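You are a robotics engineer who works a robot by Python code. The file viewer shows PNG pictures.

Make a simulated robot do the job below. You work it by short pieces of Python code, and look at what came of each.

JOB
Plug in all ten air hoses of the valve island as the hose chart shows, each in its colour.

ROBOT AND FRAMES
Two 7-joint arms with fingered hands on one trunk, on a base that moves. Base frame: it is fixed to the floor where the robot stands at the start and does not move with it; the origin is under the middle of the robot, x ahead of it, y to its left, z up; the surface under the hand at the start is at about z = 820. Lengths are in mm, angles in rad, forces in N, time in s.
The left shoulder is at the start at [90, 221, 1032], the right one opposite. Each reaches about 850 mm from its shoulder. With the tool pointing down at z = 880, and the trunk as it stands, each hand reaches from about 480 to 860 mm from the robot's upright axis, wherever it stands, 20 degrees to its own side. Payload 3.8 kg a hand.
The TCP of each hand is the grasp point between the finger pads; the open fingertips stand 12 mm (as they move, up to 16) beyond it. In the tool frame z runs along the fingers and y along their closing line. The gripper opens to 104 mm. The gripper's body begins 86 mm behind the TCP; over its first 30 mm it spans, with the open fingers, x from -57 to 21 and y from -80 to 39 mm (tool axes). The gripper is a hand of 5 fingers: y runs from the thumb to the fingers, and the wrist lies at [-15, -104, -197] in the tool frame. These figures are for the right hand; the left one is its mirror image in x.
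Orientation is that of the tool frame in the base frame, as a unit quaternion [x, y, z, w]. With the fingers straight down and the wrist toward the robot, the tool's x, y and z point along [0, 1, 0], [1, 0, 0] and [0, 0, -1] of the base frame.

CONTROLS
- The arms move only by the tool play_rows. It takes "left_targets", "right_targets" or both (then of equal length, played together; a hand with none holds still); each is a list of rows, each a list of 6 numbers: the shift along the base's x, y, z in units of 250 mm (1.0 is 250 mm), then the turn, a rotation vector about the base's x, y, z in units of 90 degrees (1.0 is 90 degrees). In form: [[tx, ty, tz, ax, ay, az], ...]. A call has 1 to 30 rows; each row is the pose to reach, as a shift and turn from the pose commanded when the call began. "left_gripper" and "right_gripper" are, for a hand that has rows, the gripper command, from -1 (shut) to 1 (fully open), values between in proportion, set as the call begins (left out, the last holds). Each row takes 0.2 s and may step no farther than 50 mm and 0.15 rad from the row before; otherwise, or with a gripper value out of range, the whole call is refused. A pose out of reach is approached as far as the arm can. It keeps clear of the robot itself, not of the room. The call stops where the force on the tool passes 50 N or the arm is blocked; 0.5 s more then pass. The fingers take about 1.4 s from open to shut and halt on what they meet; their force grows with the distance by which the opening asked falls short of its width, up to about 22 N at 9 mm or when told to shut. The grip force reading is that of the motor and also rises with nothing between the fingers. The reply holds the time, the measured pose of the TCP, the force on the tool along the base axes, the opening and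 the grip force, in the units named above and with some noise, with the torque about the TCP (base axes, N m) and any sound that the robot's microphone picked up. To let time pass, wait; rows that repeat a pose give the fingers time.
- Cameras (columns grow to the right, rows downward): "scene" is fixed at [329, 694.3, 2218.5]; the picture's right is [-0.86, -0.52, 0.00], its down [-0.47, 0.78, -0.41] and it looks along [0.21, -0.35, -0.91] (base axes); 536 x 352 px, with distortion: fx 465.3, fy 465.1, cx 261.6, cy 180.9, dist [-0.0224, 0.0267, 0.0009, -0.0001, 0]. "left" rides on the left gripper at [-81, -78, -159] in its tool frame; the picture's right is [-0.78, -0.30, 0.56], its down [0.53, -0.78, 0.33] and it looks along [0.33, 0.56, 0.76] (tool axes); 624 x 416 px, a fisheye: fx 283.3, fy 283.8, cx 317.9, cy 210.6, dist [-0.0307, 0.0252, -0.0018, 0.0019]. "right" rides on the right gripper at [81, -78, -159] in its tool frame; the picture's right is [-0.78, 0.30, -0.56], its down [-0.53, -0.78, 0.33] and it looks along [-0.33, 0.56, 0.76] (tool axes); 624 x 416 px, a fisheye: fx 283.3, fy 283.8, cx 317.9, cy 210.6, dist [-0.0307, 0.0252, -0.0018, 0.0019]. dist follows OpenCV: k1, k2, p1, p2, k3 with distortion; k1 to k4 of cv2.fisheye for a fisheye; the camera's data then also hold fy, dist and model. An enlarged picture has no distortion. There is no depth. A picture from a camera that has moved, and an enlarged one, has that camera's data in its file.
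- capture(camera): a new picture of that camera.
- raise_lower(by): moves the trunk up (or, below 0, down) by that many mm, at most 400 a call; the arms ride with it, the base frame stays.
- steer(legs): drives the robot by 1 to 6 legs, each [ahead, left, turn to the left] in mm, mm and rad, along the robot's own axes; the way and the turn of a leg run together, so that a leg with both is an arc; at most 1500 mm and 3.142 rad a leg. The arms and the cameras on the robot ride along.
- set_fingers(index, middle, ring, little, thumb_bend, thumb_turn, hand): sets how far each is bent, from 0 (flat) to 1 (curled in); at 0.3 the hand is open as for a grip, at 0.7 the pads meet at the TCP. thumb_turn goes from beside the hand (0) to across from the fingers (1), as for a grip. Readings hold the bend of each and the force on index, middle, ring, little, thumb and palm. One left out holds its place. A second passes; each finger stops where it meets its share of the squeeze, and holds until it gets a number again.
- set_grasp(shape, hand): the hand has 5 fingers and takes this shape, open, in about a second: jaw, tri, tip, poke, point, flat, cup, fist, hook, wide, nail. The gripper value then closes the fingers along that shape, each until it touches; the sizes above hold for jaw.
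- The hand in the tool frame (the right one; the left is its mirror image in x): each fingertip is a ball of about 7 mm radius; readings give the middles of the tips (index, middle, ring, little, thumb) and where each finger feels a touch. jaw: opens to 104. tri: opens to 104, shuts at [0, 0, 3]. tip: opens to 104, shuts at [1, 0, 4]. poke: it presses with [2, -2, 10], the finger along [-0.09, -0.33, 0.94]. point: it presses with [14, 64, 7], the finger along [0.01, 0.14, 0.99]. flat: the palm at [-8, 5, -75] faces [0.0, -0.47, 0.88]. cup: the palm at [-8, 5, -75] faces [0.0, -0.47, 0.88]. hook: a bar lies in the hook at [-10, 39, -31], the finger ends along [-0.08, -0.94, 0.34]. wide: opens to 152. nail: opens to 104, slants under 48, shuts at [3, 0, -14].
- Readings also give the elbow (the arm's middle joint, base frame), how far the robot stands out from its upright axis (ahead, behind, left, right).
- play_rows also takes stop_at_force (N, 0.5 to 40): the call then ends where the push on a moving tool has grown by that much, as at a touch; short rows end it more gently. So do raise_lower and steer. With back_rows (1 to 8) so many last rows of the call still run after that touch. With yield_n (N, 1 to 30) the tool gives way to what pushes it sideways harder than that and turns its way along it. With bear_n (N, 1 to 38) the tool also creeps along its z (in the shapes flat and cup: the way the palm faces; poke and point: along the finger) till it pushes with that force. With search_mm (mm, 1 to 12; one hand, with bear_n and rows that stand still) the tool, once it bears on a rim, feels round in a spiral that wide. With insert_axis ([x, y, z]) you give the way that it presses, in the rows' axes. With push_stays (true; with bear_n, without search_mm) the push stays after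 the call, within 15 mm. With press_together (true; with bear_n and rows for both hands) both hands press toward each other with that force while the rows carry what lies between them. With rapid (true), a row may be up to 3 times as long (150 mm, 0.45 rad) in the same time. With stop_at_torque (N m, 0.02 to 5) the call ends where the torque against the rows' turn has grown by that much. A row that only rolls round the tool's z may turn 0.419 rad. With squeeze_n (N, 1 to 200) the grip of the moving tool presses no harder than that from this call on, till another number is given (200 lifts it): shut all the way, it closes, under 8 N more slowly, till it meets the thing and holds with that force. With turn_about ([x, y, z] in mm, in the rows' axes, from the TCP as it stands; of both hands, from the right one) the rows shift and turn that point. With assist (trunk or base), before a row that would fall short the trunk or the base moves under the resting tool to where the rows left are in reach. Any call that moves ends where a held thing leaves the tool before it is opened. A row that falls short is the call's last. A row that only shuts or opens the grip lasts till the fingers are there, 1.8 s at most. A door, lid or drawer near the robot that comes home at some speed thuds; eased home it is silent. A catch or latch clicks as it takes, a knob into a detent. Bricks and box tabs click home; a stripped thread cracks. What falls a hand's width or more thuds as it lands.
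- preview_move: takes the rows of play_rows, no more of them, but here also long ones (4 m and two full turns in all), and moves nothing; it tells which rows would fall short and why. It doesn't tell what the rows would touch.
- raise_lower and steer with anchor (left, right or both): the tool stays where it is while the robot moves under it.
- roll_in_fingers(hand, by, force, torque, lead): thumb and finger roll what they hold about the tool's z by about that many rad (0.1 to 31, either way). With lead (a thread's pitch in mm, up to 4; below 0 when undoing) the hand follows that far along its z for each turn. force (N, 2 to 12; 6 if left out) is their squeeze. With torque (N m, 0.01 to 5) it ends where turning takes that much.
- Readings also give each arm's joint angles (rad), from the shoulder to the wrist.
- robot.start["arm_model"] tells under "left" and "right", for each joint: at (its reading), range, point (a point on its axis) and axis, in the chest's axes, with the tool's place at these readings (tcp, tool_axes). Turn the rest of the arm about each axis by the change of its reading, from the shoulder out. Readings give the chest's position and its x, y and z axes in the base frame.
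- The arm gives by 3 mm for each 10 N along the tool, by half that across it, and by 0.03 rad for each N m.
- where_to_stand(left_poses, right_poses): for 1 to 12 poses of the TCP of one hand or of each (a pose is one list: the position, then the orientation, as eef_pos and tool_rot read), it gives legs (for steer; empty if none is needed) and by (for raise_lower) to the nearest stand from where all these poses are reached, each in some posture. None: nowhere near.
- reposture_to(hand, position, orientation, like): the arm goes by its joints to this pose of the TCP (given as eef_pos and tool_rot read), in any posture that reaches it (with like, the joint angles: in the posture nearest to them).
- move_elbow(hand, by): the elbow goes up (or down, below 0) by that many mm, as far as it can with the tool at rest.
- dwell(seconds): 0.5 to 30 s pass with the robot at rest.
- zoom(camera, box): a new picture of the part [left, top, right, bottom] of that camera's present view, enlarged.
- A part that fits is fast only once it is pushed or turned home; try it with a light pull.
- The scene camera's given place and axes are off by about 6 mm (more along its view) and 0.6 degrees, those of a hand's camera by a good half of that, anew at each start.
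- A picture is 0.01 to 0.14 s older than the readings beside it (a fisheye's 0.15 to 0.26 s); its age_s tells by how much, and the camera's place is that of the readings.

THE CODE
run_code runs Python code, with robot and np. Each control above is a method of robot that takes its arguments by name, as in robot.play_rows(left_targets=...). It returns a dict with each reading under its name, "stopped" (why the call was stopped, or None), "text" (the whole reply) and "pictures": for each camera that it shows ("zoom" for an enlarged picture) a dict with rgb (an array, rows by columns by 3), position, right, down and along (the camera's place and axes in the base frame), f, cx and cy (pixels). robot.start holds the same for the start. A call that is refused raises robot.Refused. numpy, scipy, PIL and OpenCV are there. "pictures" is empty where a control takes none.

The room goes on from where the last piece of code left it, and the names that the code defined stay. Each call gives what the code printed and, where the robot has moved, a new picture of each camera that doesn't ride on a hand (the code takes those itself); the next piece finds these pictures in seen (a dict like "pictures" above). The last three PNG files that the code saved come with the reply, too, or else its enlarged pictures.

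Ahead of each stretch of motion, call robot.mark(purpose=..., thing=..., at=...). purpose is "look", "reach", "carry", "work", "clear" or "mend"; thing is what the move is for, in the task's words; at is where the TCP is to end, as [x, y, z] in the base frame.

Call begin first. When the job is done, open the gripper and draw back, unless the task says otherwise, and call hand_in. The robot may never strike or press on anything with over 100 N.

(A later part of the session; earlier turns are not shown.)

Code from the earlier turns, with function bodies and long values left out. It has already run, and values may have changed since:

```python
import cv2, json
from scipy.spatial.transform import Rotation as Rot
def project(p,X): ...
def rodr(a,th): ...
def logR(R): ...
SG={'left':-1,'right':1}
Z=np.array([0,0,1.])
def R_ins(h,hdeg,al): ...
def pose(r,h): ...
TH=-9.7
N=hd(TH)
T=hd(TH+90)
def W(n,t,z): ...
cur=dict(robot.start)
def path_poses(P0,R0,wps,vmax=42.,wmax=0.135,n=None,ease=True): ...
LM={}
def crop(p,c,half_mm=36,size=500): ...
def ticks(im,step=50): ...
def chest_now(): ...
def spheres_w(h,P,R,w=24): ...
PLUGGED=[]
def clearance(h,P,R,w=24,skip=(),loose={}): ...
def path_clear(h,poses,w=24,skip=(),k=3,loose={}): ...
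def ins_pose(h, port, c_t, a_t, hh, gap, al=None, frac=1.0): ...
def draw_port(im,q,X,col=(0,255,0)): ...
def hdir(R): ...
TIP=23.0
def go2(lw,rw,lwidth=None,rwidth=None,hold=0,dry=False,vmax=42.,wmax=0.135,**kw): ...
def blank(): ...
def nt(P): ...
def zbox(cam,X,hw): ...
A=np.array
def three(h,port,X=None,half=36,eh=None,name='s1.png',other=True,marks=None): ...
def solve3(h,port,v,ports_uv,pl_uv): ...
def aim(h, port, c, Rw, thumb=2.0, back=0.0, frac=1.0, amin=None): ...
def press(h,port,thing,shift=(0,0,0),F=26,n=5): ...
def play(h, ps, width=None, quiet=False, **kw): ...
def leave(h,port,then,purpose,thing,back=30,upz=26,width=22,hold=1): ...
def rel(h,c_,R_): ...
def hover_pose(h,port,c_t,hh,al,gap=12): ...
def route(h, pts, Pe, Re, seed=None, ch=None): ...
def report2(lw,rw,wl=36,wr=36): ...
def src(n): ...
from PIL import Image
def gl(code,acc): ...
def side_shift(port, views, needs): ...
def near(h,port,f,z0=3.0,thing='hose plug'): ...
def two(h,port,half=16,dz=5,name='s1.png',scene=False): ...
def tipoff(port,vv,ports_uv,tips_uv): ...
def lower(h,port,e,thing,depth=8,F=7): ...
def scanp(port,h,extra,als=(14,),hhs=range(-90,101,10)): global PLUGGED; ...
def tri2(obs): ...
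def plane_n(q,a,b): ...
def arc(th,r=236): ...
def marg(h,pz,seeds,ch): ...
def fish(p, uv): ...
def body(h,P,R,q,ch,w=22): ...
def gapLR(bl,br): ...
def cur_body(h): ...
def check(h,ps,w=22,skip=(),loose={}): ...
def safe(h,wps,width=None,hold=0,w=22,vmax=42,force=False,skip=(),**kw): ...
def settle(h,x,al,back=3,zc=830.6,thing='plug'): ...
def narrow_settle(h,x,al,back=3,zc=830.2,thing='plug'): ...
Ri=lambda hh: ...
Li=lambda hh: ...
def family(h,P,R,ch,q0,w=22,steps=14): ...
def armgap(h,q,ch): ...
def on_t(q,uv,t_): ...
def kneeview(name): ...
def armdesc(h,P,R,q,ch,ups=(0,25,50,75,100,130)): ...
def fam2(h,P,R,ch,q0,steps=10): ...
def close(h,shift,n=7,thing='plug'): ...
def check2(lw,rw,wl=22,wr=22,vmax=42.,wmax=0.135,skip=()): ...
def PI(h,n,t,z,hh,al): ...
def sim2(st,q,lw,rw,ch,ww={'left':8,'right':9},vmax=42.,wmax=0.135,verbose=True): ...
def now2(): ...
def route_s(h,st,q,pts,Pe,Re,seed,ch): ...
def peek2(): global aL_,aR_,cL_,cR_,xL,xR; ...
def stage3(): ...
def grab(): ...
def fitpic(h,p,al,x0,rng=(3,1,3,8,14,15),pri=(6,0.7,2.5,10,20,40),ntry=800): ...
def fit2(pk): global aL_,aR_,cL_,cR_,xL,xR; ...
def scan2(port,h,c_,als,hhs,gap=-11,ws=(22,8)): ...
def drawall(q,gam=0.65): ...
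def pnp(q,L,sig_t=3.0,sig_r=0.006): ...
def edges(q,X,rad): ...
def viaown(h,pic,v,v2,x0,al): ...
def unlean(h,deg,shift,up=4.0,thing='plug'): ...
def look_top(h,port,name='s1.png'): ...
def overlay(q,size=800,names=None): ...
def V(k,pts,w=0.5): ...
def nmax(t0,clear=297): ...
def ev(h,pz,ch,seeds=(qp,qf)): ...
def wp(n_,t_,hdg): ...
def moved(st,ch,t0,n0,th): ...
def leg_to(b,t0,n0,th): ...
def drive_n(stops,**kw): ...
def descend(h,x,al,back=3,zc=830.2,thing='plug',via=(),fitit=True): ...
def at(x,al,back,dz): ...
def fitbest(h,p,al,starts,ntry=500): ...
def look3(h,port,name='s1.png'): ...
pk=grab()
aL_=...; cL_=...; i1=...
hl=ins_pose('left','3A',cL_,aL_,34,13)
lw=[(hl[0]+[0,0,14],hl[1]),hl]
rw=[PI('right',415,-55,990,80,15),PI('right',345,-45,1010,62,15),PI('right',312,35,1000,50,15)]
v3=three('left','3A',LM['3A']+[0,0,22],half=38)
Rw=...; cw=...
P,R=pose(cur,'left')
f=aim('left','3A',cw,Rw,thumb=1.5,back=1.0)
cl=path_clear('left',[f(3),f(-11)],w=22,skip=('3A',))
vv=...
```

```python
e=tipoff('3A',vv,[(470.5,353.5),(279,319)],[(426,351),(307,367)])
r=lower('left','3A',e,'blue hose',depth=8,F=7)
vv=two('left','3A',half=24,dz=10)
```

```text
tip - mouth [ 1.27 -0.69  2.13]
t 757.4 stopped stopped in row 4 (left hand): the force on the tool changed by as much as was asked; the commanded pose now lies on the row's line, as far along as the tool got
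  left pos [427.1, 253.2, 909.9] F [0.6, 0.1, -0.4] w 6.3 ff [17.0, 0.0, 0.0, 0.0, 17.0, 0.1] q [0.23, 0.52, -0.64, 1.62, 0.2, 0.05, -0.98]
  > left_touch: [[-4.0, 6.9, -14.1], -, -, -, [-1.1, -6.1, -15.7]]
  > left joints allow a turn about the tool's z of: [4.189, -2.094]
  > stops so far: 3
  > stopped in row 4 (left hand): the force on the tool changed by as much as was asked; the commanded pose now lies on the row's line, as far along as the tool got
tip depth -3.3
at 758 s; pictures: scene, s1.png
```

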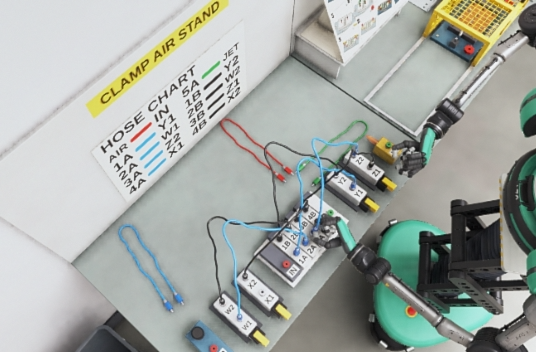

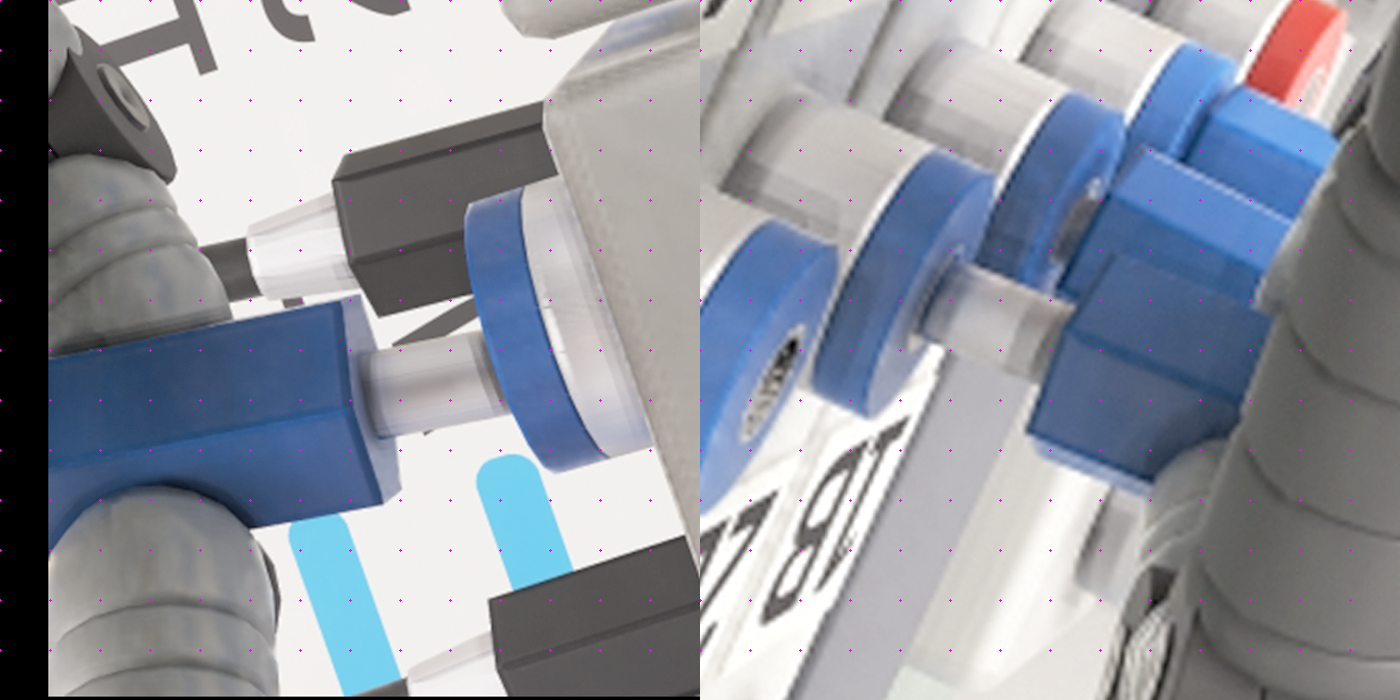

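```python
e=tipoff('3A',vv,[(511,338),(238,297)],[(520,368),(232,299)])
P,R=pose(cur,'left'); tip=LM['3A']+e
ax=tip-vv[0]['position']; ax[2]=0; ax/=np.linalg.norm(ax); th=-np.r_[R[:2,1],0]; Q=rodr(ax,np.radians(6))
if (Q@Z)@th<0: Q=Q.T
tipr=P+R@(cL_+TIP*A([-0.955,-0.21,0.2])); P1=tipr+A([-e[0],-e[1],1.2-e[2]])+Q@(P-tipr)
robot.mark(purpose='mend',thing='centre the blue plug over 3A',at=[float(v) for v in P1])
print(path_clear('left',[(P1-[0,0,12],Q@R)],w=22,skip=('3A',)))
r=play('left',[(P+[0,0,2.5],R),(P1+[0,0,0.5],Q@R),(P1,Q@R),(P1,Q@R)])
vv=two('left','3A')
```

```text
tip - mouth [ 1.01  1.99 -0.21]
[(8.9, 'isl', 'thumb', 0), (9.3, 'P2A', 'thumb', 0), (10.6, 'c2A', 'thumb', 0)]
t 759.7 stopped None
  left pos [424.9, 250.7, 909.7] F [0.0, -0.5, 0.0] w 5.7 ff [9.3, 0.0, 0.1, 0.0, 9.5, 0.0] q [0.23, 0.53, -0.64, 1.62, 0.25, 0.09, -0.92]
  > left_touch: [[-3.6, 7.3, -14.6], -, -, -, [-0.7, -7.4, -15.7]]
  > left joints allow a turn about the tool's z of: [4.189, -1.745]
  > stops so far: 3
at 760 s; pictures: scene, s1.png
```

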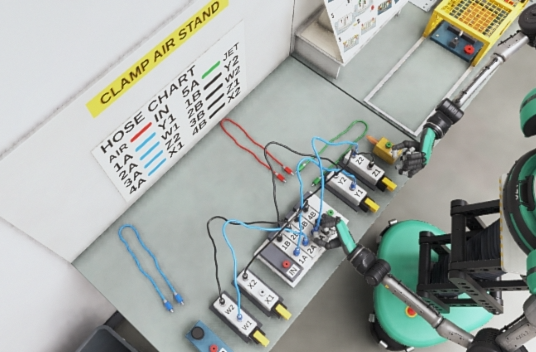

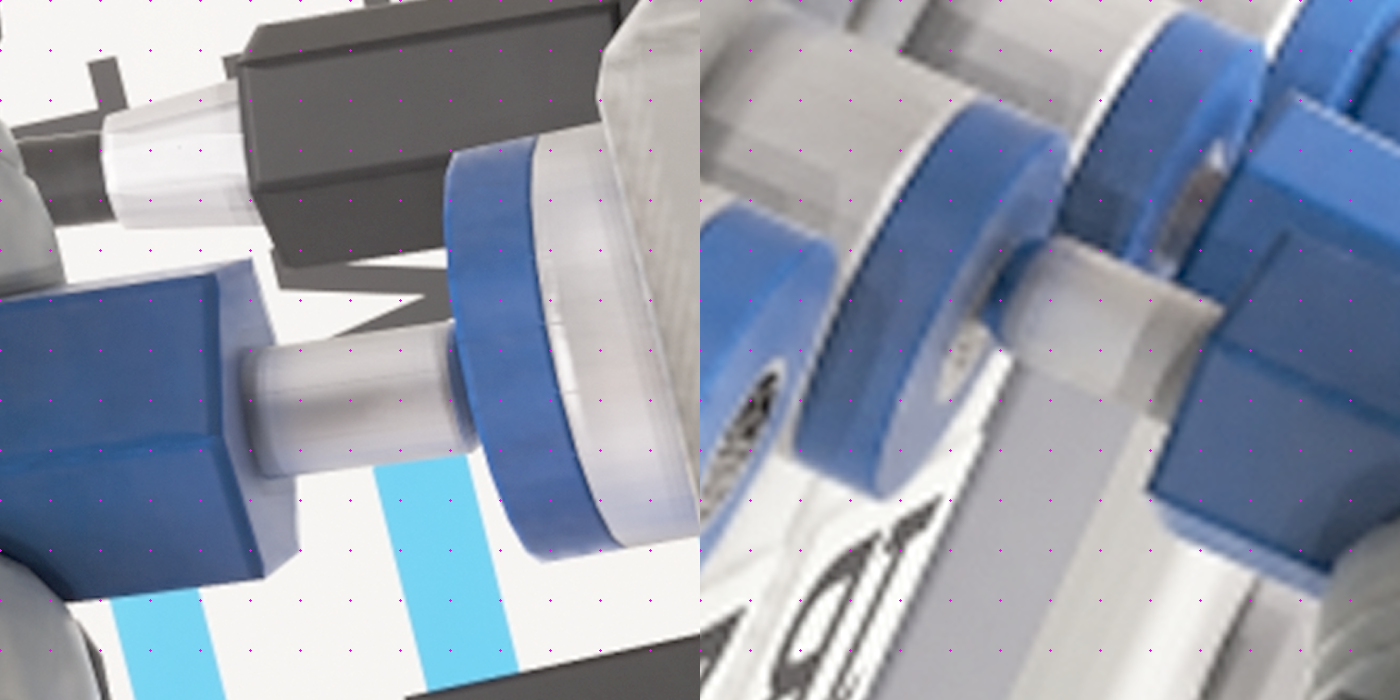

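```python
e=tipoff('3A',vv,[(496.5,356.5),(279,319)],[(491,382),(300,283)])
P,R=pose(cur,'left')
r=play('left',[(P+[-e[0],-e[1],0.3],R)]*2,quiet=True); print((A(cur['left_eef_pos'])-P).round(1))
vv=two('left','3A')
```

```text
tip - mouth [-1.64  0.99  0.11]
[2.2 1.5 0.9]
at 761 s; pictures: scene, s1.png
```

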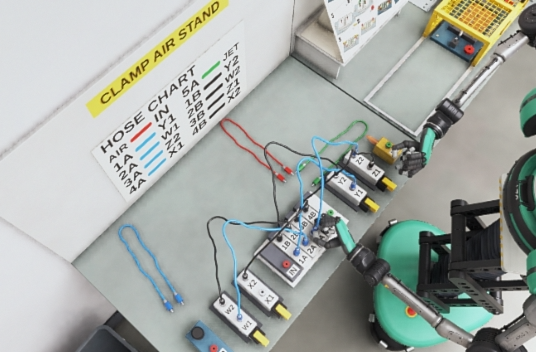

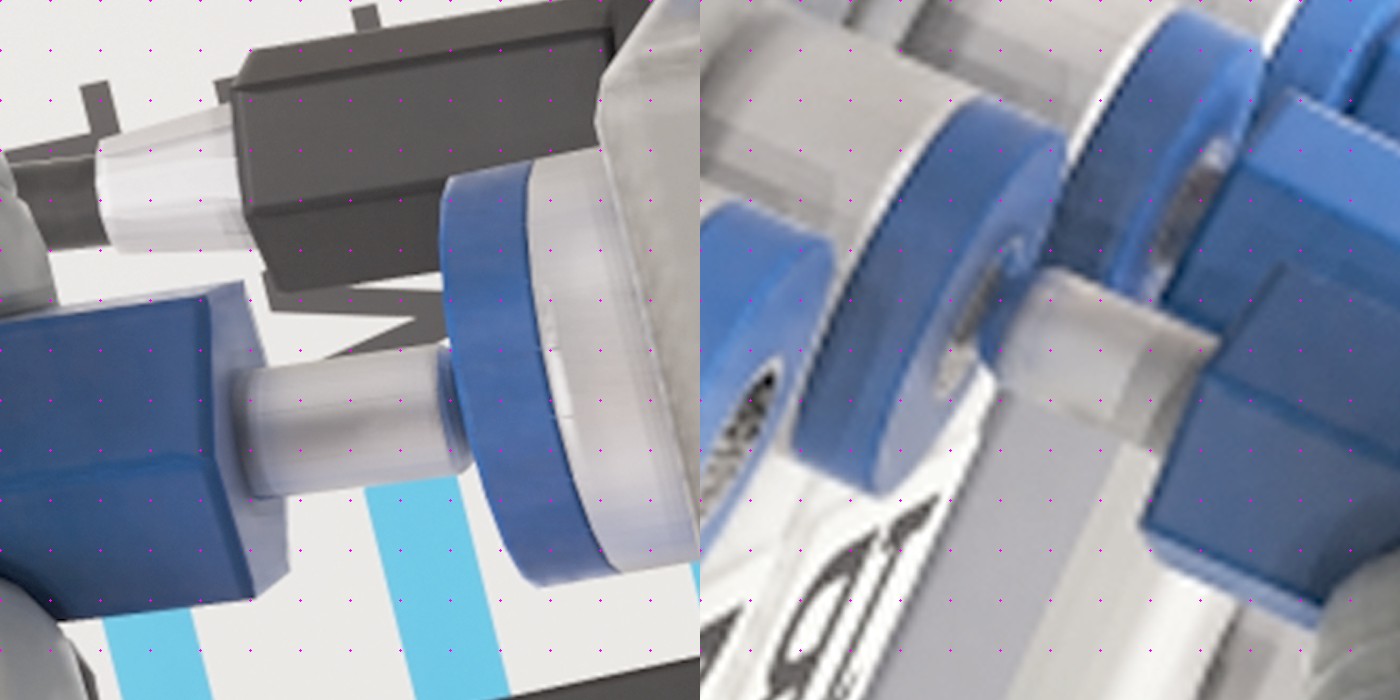

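```python
P,R=pose(cur,'left'); s_=A([0.2,-1.2,0])
robot.mark(purpose='work',thing='blue hose into 3A',at=[float(v) for v in P+s_-[0,0,12]])
r=play('left',[(P+s_,R),(P+s_-[0,0,2],R),(P+s_-[0,0,4],R),(P+s_+[0,1.0,-6],R),(P+s_+[0,1.8,-8],R)],stop_at_force=6); print((A(cur['left_eef_pos'])-P).round(1))
vv=two('left','3A',half=24,dz=10)
```

```text
t 762.4 stopped None
  left pos [425.4, 250.3, 904.6] F [1.1, -0.2, 3.0] w 5.3 ff [17.5, 0.0, 0.0, 0.0, 18.0, 0.0] q [0.24, 0.52, -0.65, 1.6, 0.25, 0.1, -0.92]
  > left_touch: [[-4.0, 7.6, -13.6], -, -, -, [-1.6, -6.0, -15.0]]
  > left joints allow a turn about the tool's z of: [4.189, -2.094]
  > stops so far: 3
[-1.7 -1.9 -6. ]
at 763 s; pictures: scene, s1.png
```

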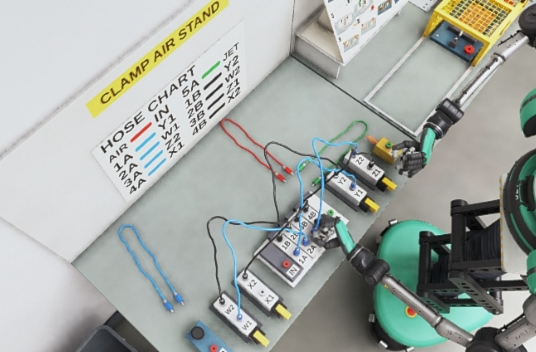

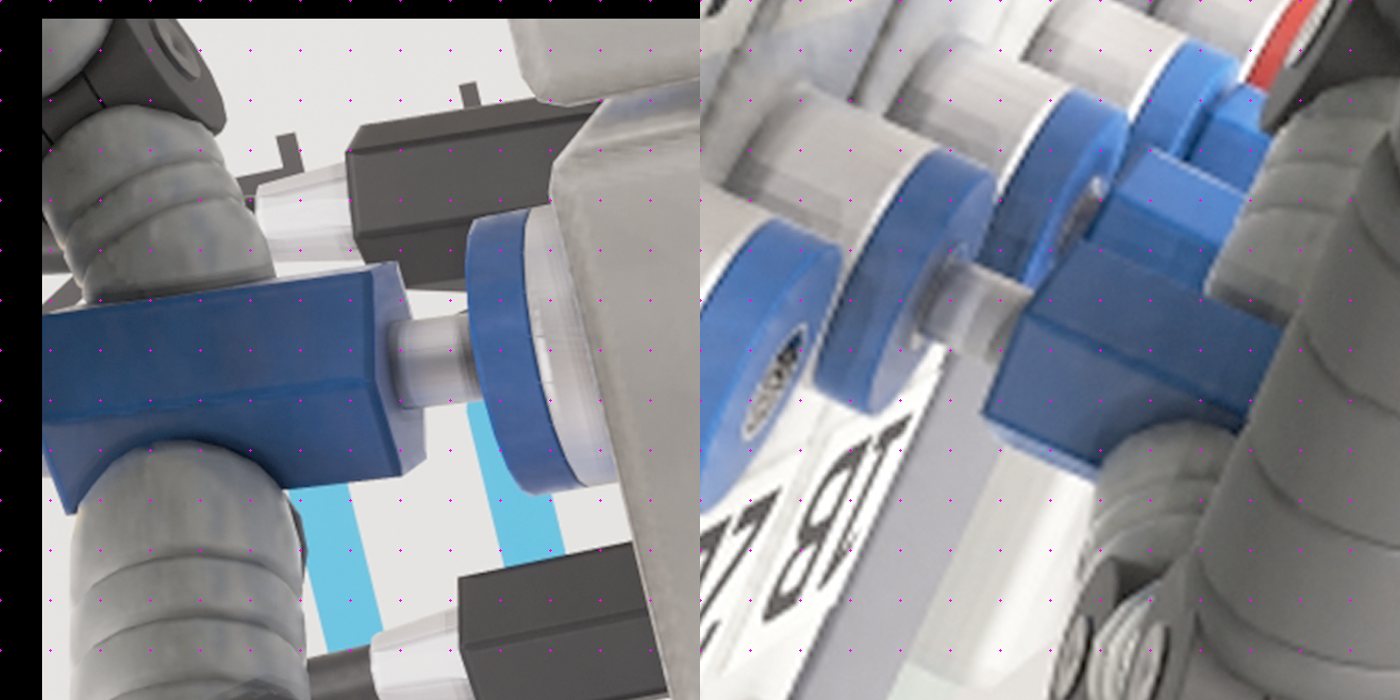

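```python
P,R=pose(cur,'left'); pin=P+R@A([0,-1,-13]); Q=rodr(ax,np.radians(3))
if (Q@Z)@th<0: Q=Q.T
P1=pin+Q@(P-pin)
r=play('left',[((P+P1)/2+[0,1.5,-1.5],Rot.from_rotvec(logR(Q)/2).as_matrix()@R),(P1+[0.3,2.6,-3.5],Q@R),(P1+[0.3,2.8,-6],Q@R),(P1+[0.3,2.8,-7.5],Q@R)]); print((A(cur['left_eef_pos'])-P).round(1),clearance('left',*pose(cur,'left'),6,skip=('3A',))[:2])
vv=two('left','3A',half=24,dz=10)
```

```text
t 763.7 stopped None
  left pos [427.4, 252.6, 902.1] F [-0.3, -0.3, 9.2] w 4.7 ff [21.3, 0.1, 0.1, 0.0, 20.4, 0.0] q [0.25, 0.52, -0.66, 1.56, 0.27, 0.14, -0.89]
  > left_touch: [[-2.7, 7.3, -13.3], -, -, -, [0.2, -5.6, -15.7]]
  > left joints allow a turn about the tool's z of: [4.189, -2.094]
  > stops so far: 3
[ 2.   2.3 -2.5] [(9.7, 'P2A', 'thumb'), (11.6, 'isl', 'thumb')]
at 764 s; pictures: scene, s1.png
```

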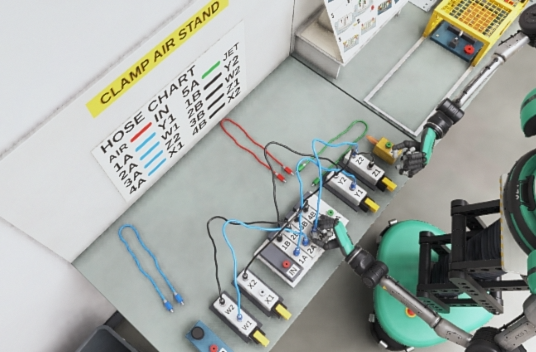

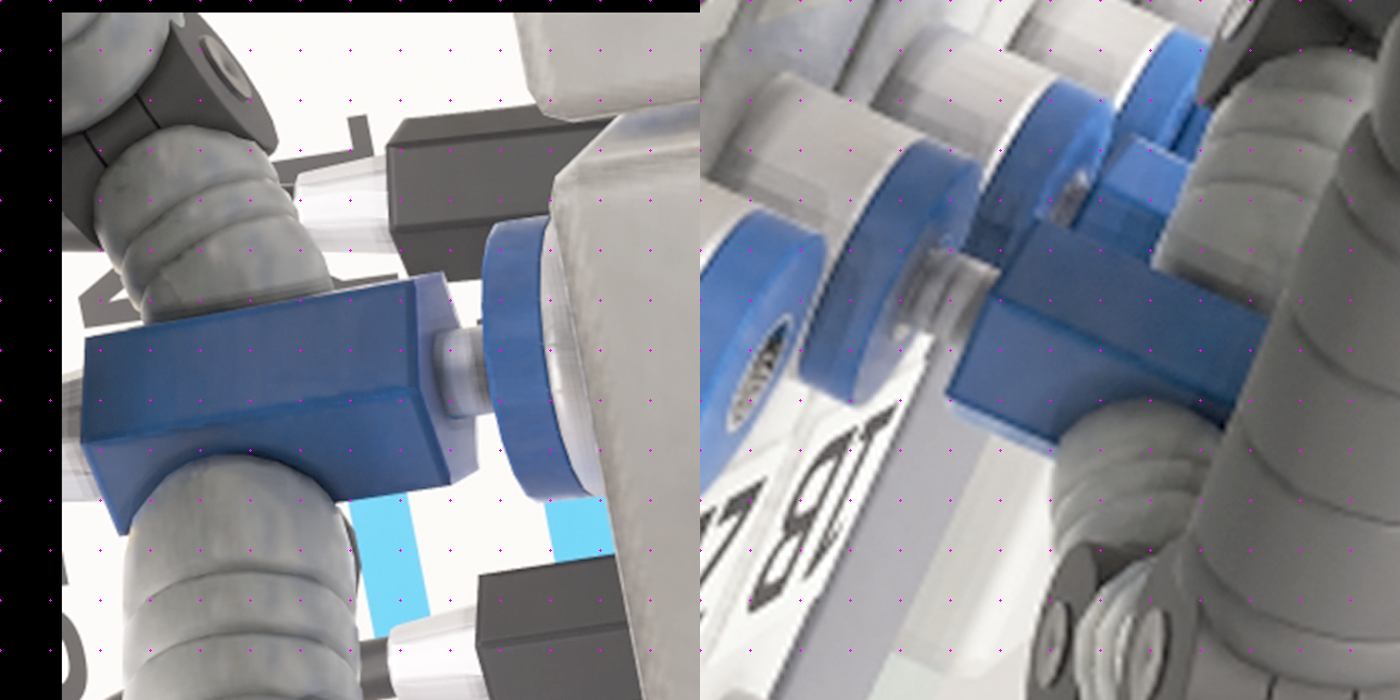

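```python
ok=press('left','3A','blue hose',shift=(0.3,0.6,0),n=5); print(ok)
vv=two('left','3A',half=24,dz=10)
```

```text
t 765.0 stopped None
  left pos [428.8, 252.0, 892.6] F [-1.2, -1.6, 22.2] w 4.7 ff [21.1, 0.0, 0.0, 0.0, 21.2, 0.0] q [0.26, 0.51, -0.68, 1.52, 0.26, 0.18, -0.88]
  > left_mean force: [-1.27, -1.71, 17.08]
  > left_touch: [[-2.8, 8.1, -13.1], -, -, -, [2.4, -5.8, -17.3]]
  > right_mean force: [0.06, 0.09, 0.12]
  > left joints allow a turn about the tool's z of: [4.189, -2.094]
  > heard: snap
  > stops so far: 3
t 766.2 stopped None
  left pos [427.0, 253.7, 898.3] F [-0.1, -2.4, -8.4] w 4.3 ff [24.0, 0.0, 0.0, 0.0, 22.8, 0.0] q [0.24, 0.52, -0.66, 1.57, 0.26, 0.13, -0.88]
  > left_mean force: [-0.32, -2.0, 5.31]
  > left_touch: [[-3.2, 6.8, -13.5], -, -, -, [-0.7, -6.6, -16.8]]
  > right_mean force: [-0.02, 0.0, -0.02]
  > left joints allow a turn about the tool's z of: [4.189, -1.92]
  > stops so far: 3
True
at 766 s; pictures: scene, s1.png
```

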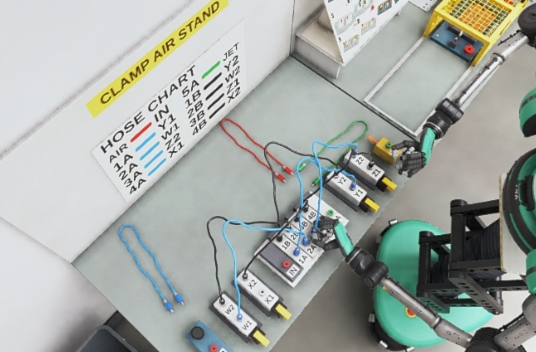

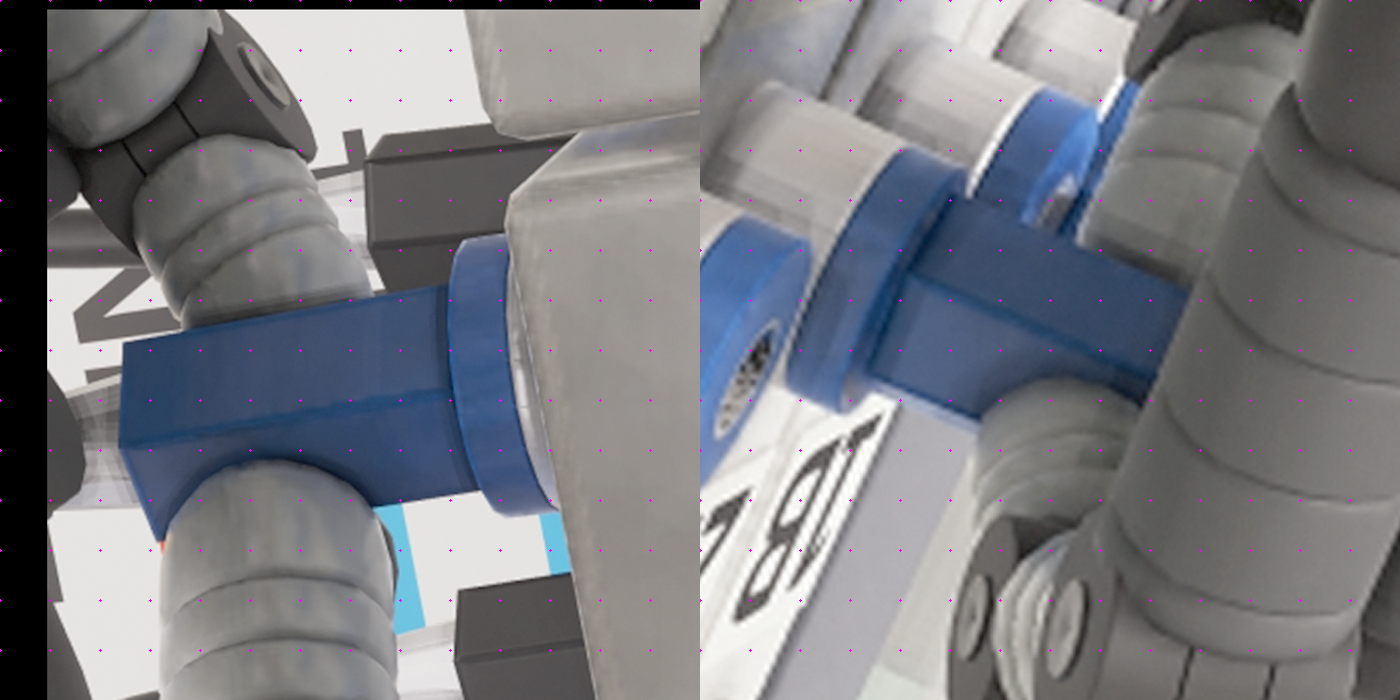

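```python
r=leave('left','3A',[],None,None,back=36,upz=26); base_pl=list(PLUGGED)
def seat(cam,ports,half=17,hw=26,size=420):
    ims=[]
    for p_ in ports:
        X=LM[p_]+[0,0,6]; q=crop(zbox(cam,X,hw),X,half,size); im=(255*(q['rgb']/255.)**0.65).astype(np.uint8).copy(); cv2.putText(im,p_+' '+cam,(5,20),0,0.7,(255,0,0),2); ims.append(im)
    return np.hstack(ims)
Image.fromarray(np.vstack([seat('left',['1A','2A','3A','3B']),seat('right',['2A','3A','4B','Y1'])])).save('s1.png')
```

```text
t 767.7 stopped None
  left pos [393.4, 243.4, 926.3] F [0.3, -0.5, 0.5] w 23.4 ff [0.0, 0.1, 0.1, 0.0, 0.0, 0.1] q [0.1, 0.56, -0.57, 1.78, 0.25, 0.04, -0.9]
  > left joints allow a turn about the tool's z of: [4.189, -1.571]
  > stops so far: 3
at 768 s; pictures: scene, s1.png
```

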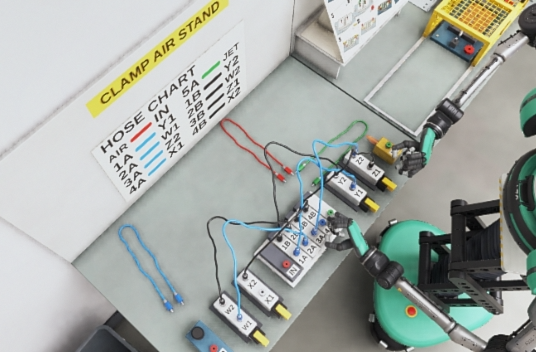

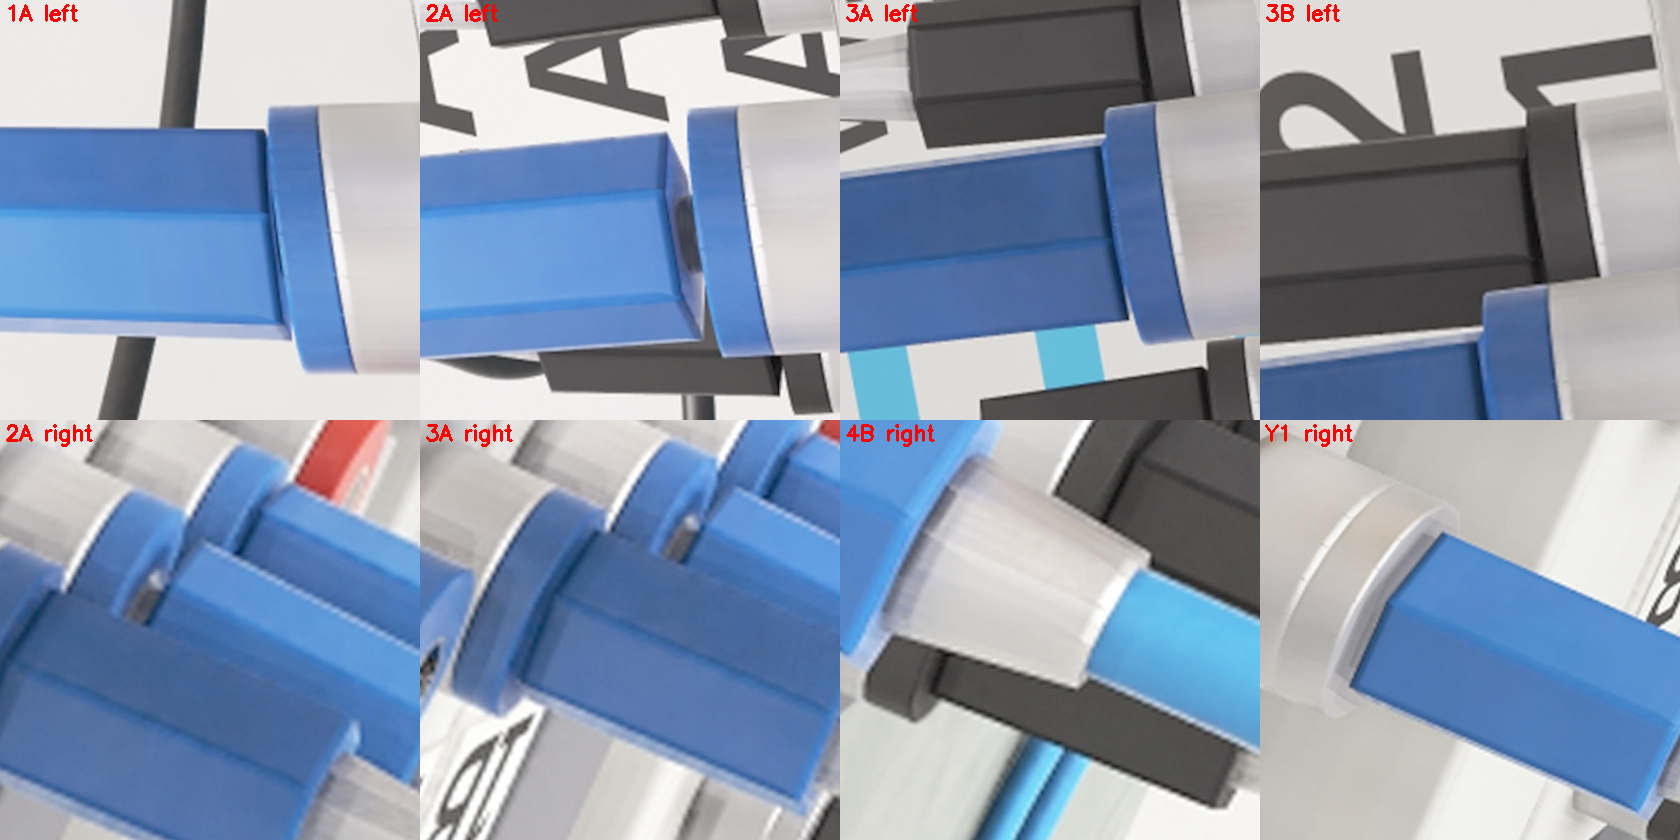

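```python
for w_ in (16,8):
  for al in (8,16,26):
    for up_ in (0,):
        row=[]
        for hh in (-10,-5,0,5,10,15,20,25,30):
            Pi,Ri=hover_pose('left','2A',A([-6,-0.8,-10.]),hh,al,gap=-11); c=clearance('left',Pi,Ri,w_,skip=('2A',))[0]; row.append('%d:%.1f(%s/%s)'%(hh,c[0],c[1],c[2]))
        print(w_,al,' '.join(row))
Image.fromarray(np.vstack([seat('left',['1B','2B','4B','Y2']),seat('right',['Z1','Z2','Y2','W1'])])).save('s1.png')
```

```text
16 8 -10:-7.6(P1A/thumb) -5:-6.0(P1A/thumb) 0:-3.8(P1A/thumb) 5:-2.4(P3A/idx) 10:-4.9(P3A/idx) 15:-7.2(P3A/idx) 20:-8.7(P3A/idx) 25:-8.7(P3A/idx) 30:-8.7(P3A/idx)
16 16 -10:-7.8(P1A/thumb) -5:-6.5(P1A/thumb) 0:-4.5(P1A/thumb) 5:-3.1(P3A/idx) 10:-5.5(P3A/idx) 15:-7.4(P3A/idx) 20:-8.7(P3A/idx) 25:-8.7(P3A/idx) 30:-8.7(P3A/idx)
16 26 -10:-8.2(P1A/thumb) -5:-7.0(P1A/thumb) 0:-5.4(P1A/thumb) 5:-4.1(P3A/idx) 10:-6.2(P3A/idx) 15:-8.7(P3A/idx) 20:-8.7(P3A/idx) 25:-8.7(P3A/idx) 30:-8.7(P3A/idx)
8 8 -10:-4.2(P1A/thumb) -5:-2.3(P1A/thumb) 0:-0.6(P1A/thumb) 5:0.4(P3A/idx) 10:-1.8(P3A/idx) 15:-4.9(P3A/idx) 20:-8.3(P3A/idx) 25:-8.7(P3A/idx) 30:-8.7(P3A/idx)
8 16 -10:-5.2(P1A/thumb) -5:-2.7(P1A/thumb) 0:-1.2(P1A/thumb) 5:-0.2(P3A/idx) 10:-2.5(P3A/idx) 15:-5.9(P3A/idx) 20:-8.7(P3A/idx) 25:-8.7(P3A/idx) 30:-9.0(P3A/idx)
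8 26 -10:-6.9(P1A/thumb) -5:-3.6(P1A/thumb) 0:-1.9(P1A/thumb) 5:-1.0(P3A/idx) 10:-4.2(P3A/idx) 15:-7.4(P3A/idx) 20:-8.7(P3A/idx) 25:-8.7(P3A/idx) 30:-8.7(P3A/idx)
at 768 s; pictures: s1.png
```

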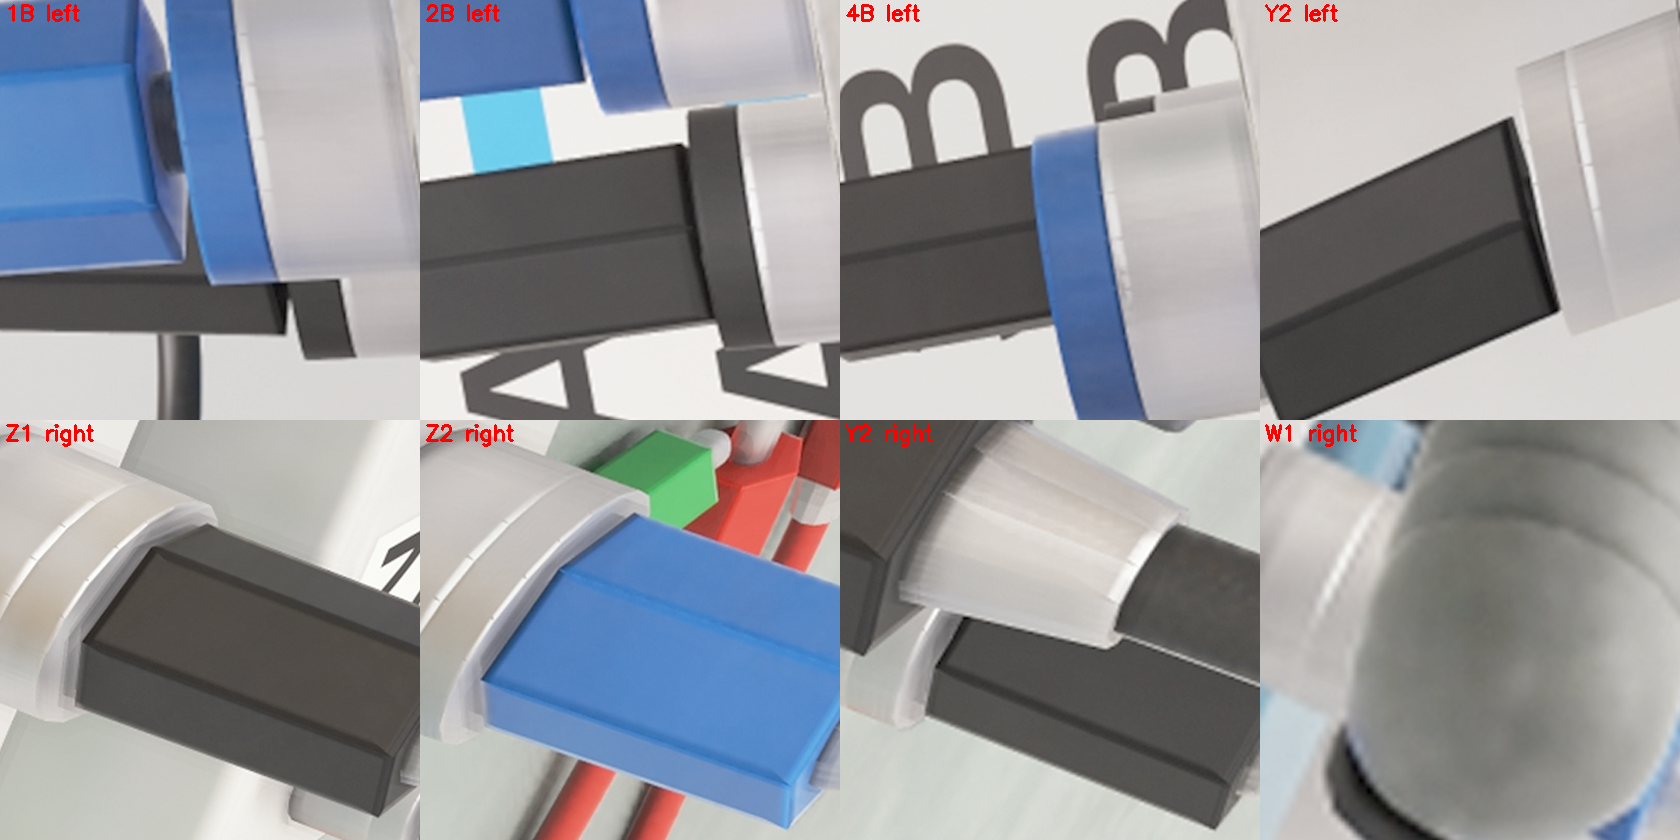

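```python
res=[]
for h in ('left','right'):
  for cx in (5,9,13):
    for cz in (-6,-9,-12):
      for al in (6,14,24):
        for hh in range(-12,13,3):
            Pi,Ri=hover_pose(h,'2A',A([SG[h]*cx,-0.8,cz]),hh,al,gap=-10); c1=clearance(h,Pi,Ri,15,skip=('2A',))[0]
            res.append((c1[0],h,cx,cz,al,hh,c1[1:]))
for cx in (5,9,13):
    for h in ('left','right'):
        for cz in (-6,-9,-12): print(max(r_ for r_ in res if r_[1]==h and r_[2]==cx and r_[3]==cz))
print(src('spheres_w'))
X,rr,Nm=spheres_w('left',np.zeros(3),np.eye(3),15)
for x_,r_,n_ in zip(X,rr,Nm):
    if n_ in ('idx','thumb'): print(n_,x_.round(1),round(r_,1))
blank()
```

```text
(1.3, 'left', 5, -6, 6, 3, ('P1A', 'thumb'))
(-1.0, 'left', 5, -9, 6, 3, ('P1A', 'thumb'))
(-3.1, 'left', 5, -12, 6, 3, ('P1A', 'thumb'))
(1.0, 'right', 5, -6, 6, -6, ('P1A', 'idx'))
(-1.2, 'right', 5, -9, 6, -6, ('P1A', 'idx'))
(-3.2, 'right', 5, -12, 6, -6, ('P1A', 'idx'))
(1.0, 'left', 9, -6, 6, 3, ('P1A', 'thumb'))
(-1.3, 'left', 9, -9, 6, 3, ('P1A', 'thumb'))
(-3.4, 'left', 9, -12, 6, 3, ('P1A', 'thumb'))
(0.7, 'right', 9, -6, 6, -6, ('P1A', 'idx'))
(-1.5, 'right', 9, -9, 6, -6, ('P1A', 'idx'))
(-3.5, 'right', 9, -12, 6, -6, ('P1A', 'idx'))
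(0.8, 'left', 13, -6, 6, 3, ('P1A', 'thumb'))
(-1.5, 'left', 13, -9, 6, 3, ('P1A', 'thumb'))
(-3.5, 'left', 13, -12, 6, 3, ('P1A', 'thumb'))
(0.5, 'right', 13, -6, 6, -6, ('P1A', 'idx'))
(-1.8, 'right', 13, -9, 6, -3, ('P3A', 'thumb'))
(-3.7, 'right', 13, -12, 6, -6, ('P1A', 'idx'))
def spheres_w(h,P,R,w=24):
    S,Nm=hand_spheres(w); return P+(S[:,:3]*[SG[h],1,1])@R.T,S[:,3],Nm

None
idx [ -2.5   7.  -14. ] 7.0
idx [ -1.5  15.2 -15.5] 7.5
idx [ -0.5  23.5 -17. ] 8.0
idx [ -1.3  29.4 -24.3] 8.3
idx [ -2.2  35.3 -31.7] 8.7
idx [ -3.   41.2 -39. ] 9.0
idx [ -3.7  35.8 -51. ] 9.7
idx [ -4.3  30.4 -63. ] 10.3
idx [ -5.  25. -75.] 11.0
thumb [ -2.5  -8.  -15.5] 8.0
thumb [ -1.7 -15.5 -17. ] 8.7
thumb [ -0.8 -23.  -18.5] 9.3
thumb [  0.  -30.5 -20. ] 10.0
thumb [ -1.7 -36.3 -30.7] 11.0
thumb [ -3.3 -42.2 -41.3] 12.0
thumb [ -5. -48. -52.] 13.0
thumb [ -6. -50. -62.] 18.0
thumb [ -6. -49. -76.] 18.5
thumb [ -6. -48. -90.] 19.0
at 768 s; pictures: b.png
```

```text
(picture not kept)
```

```python
v3=look3('left','2A')
```

```text
at 768 s; pictures: s1.png
```

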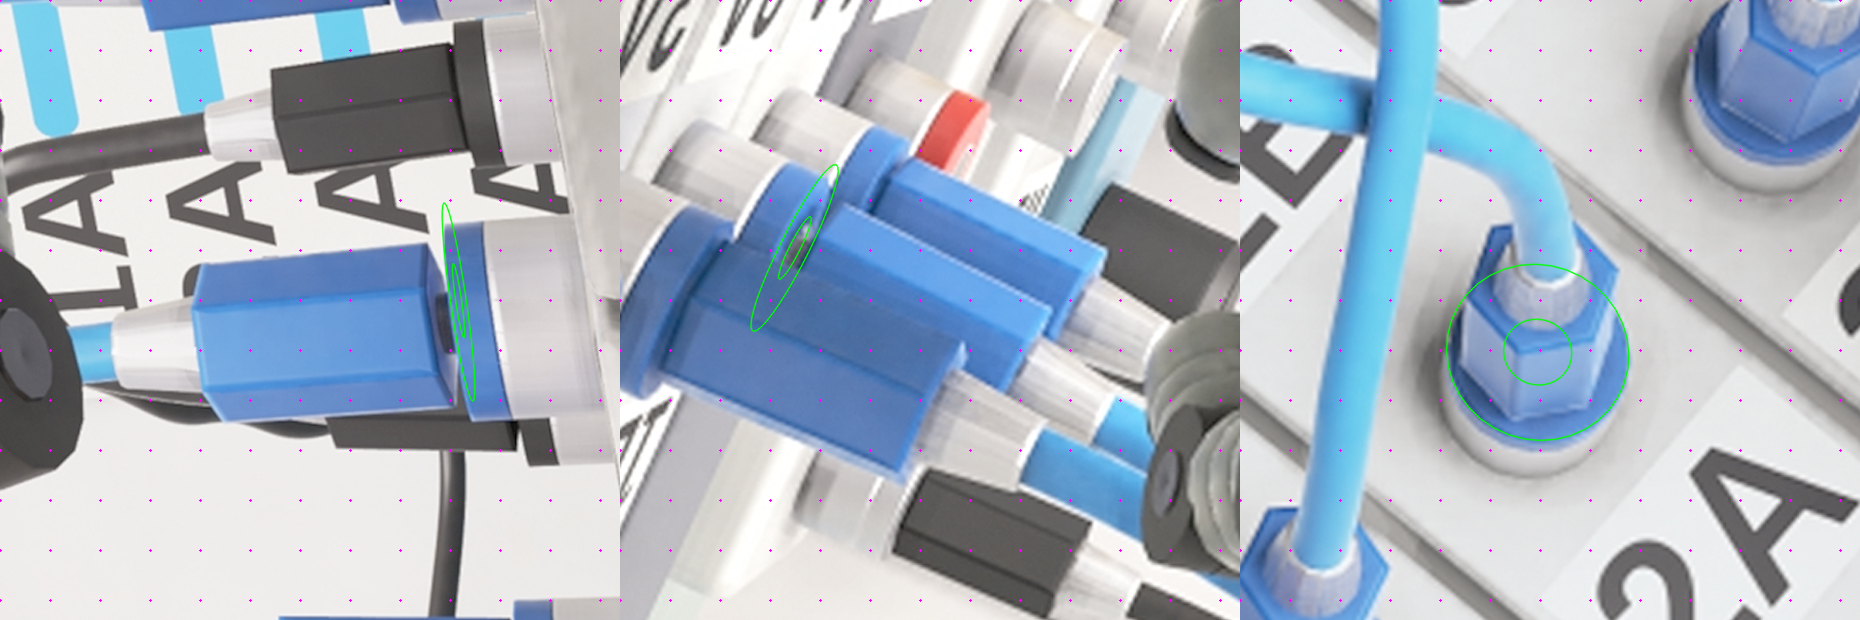

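```python
cw,Rw=solve3('left','2A',v3,[(458,323.5),None,(297,359)],[[None,(443,323),(203,343),(112,356)],[None,None,None,(483,422)],[None,None,(303,285),(308,256)]])
dl=cw-LM['2A']; print('centre n,t,z',(dl@N).round(1),(dl@T).round(1),dl[2].round(1),'lean n,t',np.degrees(-Rw[:,0]@N).round(1),np.degrees(-Rw[:,0]@T).round(1))
gp=cw-5*Rw[:,0]
Rg=R_ins('left',TH+3,8); Pg=gp-Rg@A([-2.5,-0.8,-7.5])
print(nt(Pg),clearance('left',Pg,Rg,14,skip=('2A',))[:3],marg('left',(Pg,Rg),[A(cur['left_joint angles'])],chest_now()))
d=hdir(Rg); pre=(Pg-30*d+[0,0,2],Rg); print(nt(pose(cur,'left')[0]))
ps=path_poses(*pose(cur,'left'),[(W(322,325,925),R_ins('left',TH+16,10)),pre],vmax=25); check('left',ps,w=14)
blank()
```

```text
res [-1.9  0.4  1.6 -0.4  1.7 -2.4  2.9 -2.9 -0.6 -0.3 -1.7 -0.3]
cam shifts [array([ 0.6, -2.1, -0.3]), array([0., 0., 0.]), array([ 0.4, -0.7,  0.2])]
lean fwd,left [4.0, 0.4] tip-port d,left,z [-0.5 -0.1 -8.9]
centre n,t,z 0.9 0.5 14.1 lean n,t 3.2 2.3
[377, 351, 904] [(-0.9, 'P1A', 'thumb'), (1.1, 'P3A', 'idx'), (10.1, 'h1A', 'thumb')] 0.97
[347, 306, 926]
other (200, 'palm', 'idx', 0) | fixed [(20.8, 'P2A', 'idx', 6), (23.6, 'P3A', 'idx', 6), (24.8, 'isl', 'thumb', 6)] | arches [(28, 'B2', 'idx', [368, 351, 918], 6), (32, 'B3', 'thumb', [368, 392, 918], 6)] | 7 rows every row is in reach
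at 768 s; pictures: scene, b.png
```

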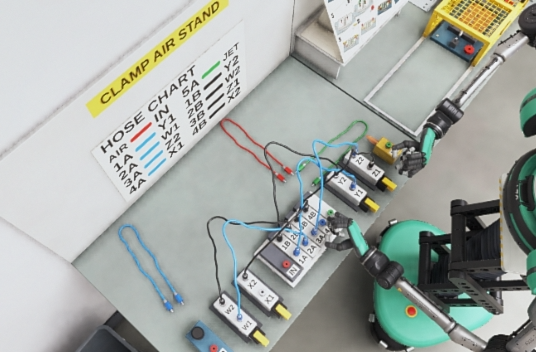

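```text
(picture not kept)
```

```python
robot.mark(purpose='mend',thing='press the loose blue plug home in 2A',at=[float(v) for v in Pg])
pre=(Pg-22*d+[0,0,1],Rg)
ps=path_poses(*pose(cur,'left'),[(W(325,325,925),R_ins('left',TH+16,10)),pre],vmax=25); r=play('left',ps+[ps[-1]],width=15)
X=LM['2A']+[0,0,15]
v3=[crop(zbox('left',X,80),X,50,620),crop(zbox('right',X,50),X,50,620),crop(zbox('scene',X,30),X,50,620)]; ims=[]
P,R=pose(cur,'left')
for q in v3:
    im=ticks((255*(q['rgb']/255.)**0.65).astype(np.uint8)); 
    for p_ in ('1A','2A','3A'): draw_port(im,q,LM[p_])
    for k_ in (0,4):
        u=project(q,P+R@A(cur['left_fingertips'][k_])); cv2.drawMarker(im,(int(u[0]),int(u[1])),(255,0,0),cv2.MARKER_CROSS,12,1)
    ims.append(im)
Image.fromarray(np.hstack(ims)).save('s1.png'); print(cur['left_fingertips'])
```

```text
t 769.5 stopped None
  left pos [409.3, 283.3, 906.2] F [-0.4, 0.6, -0.9] w 14.4 ff [0.0, 0.0, 0.0, 0.1, 0.0, 0.0] q [0.81, 0.85, -1.31, 1.33, -0.0, 0.67, -0.54]
  > left joints allow a turn about the tool's z of: [1.222, -4.014]
  > stops so far: 3
[[-2.8, 13.8, -13.1], [9.2, -4.0, -47.8], [24.9, -7.1, -55.8], [35.4, -8.1, -61.5], [-2.0, -16.1, -14.4]]
at 770 s; pictures: scene, s1.png
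```

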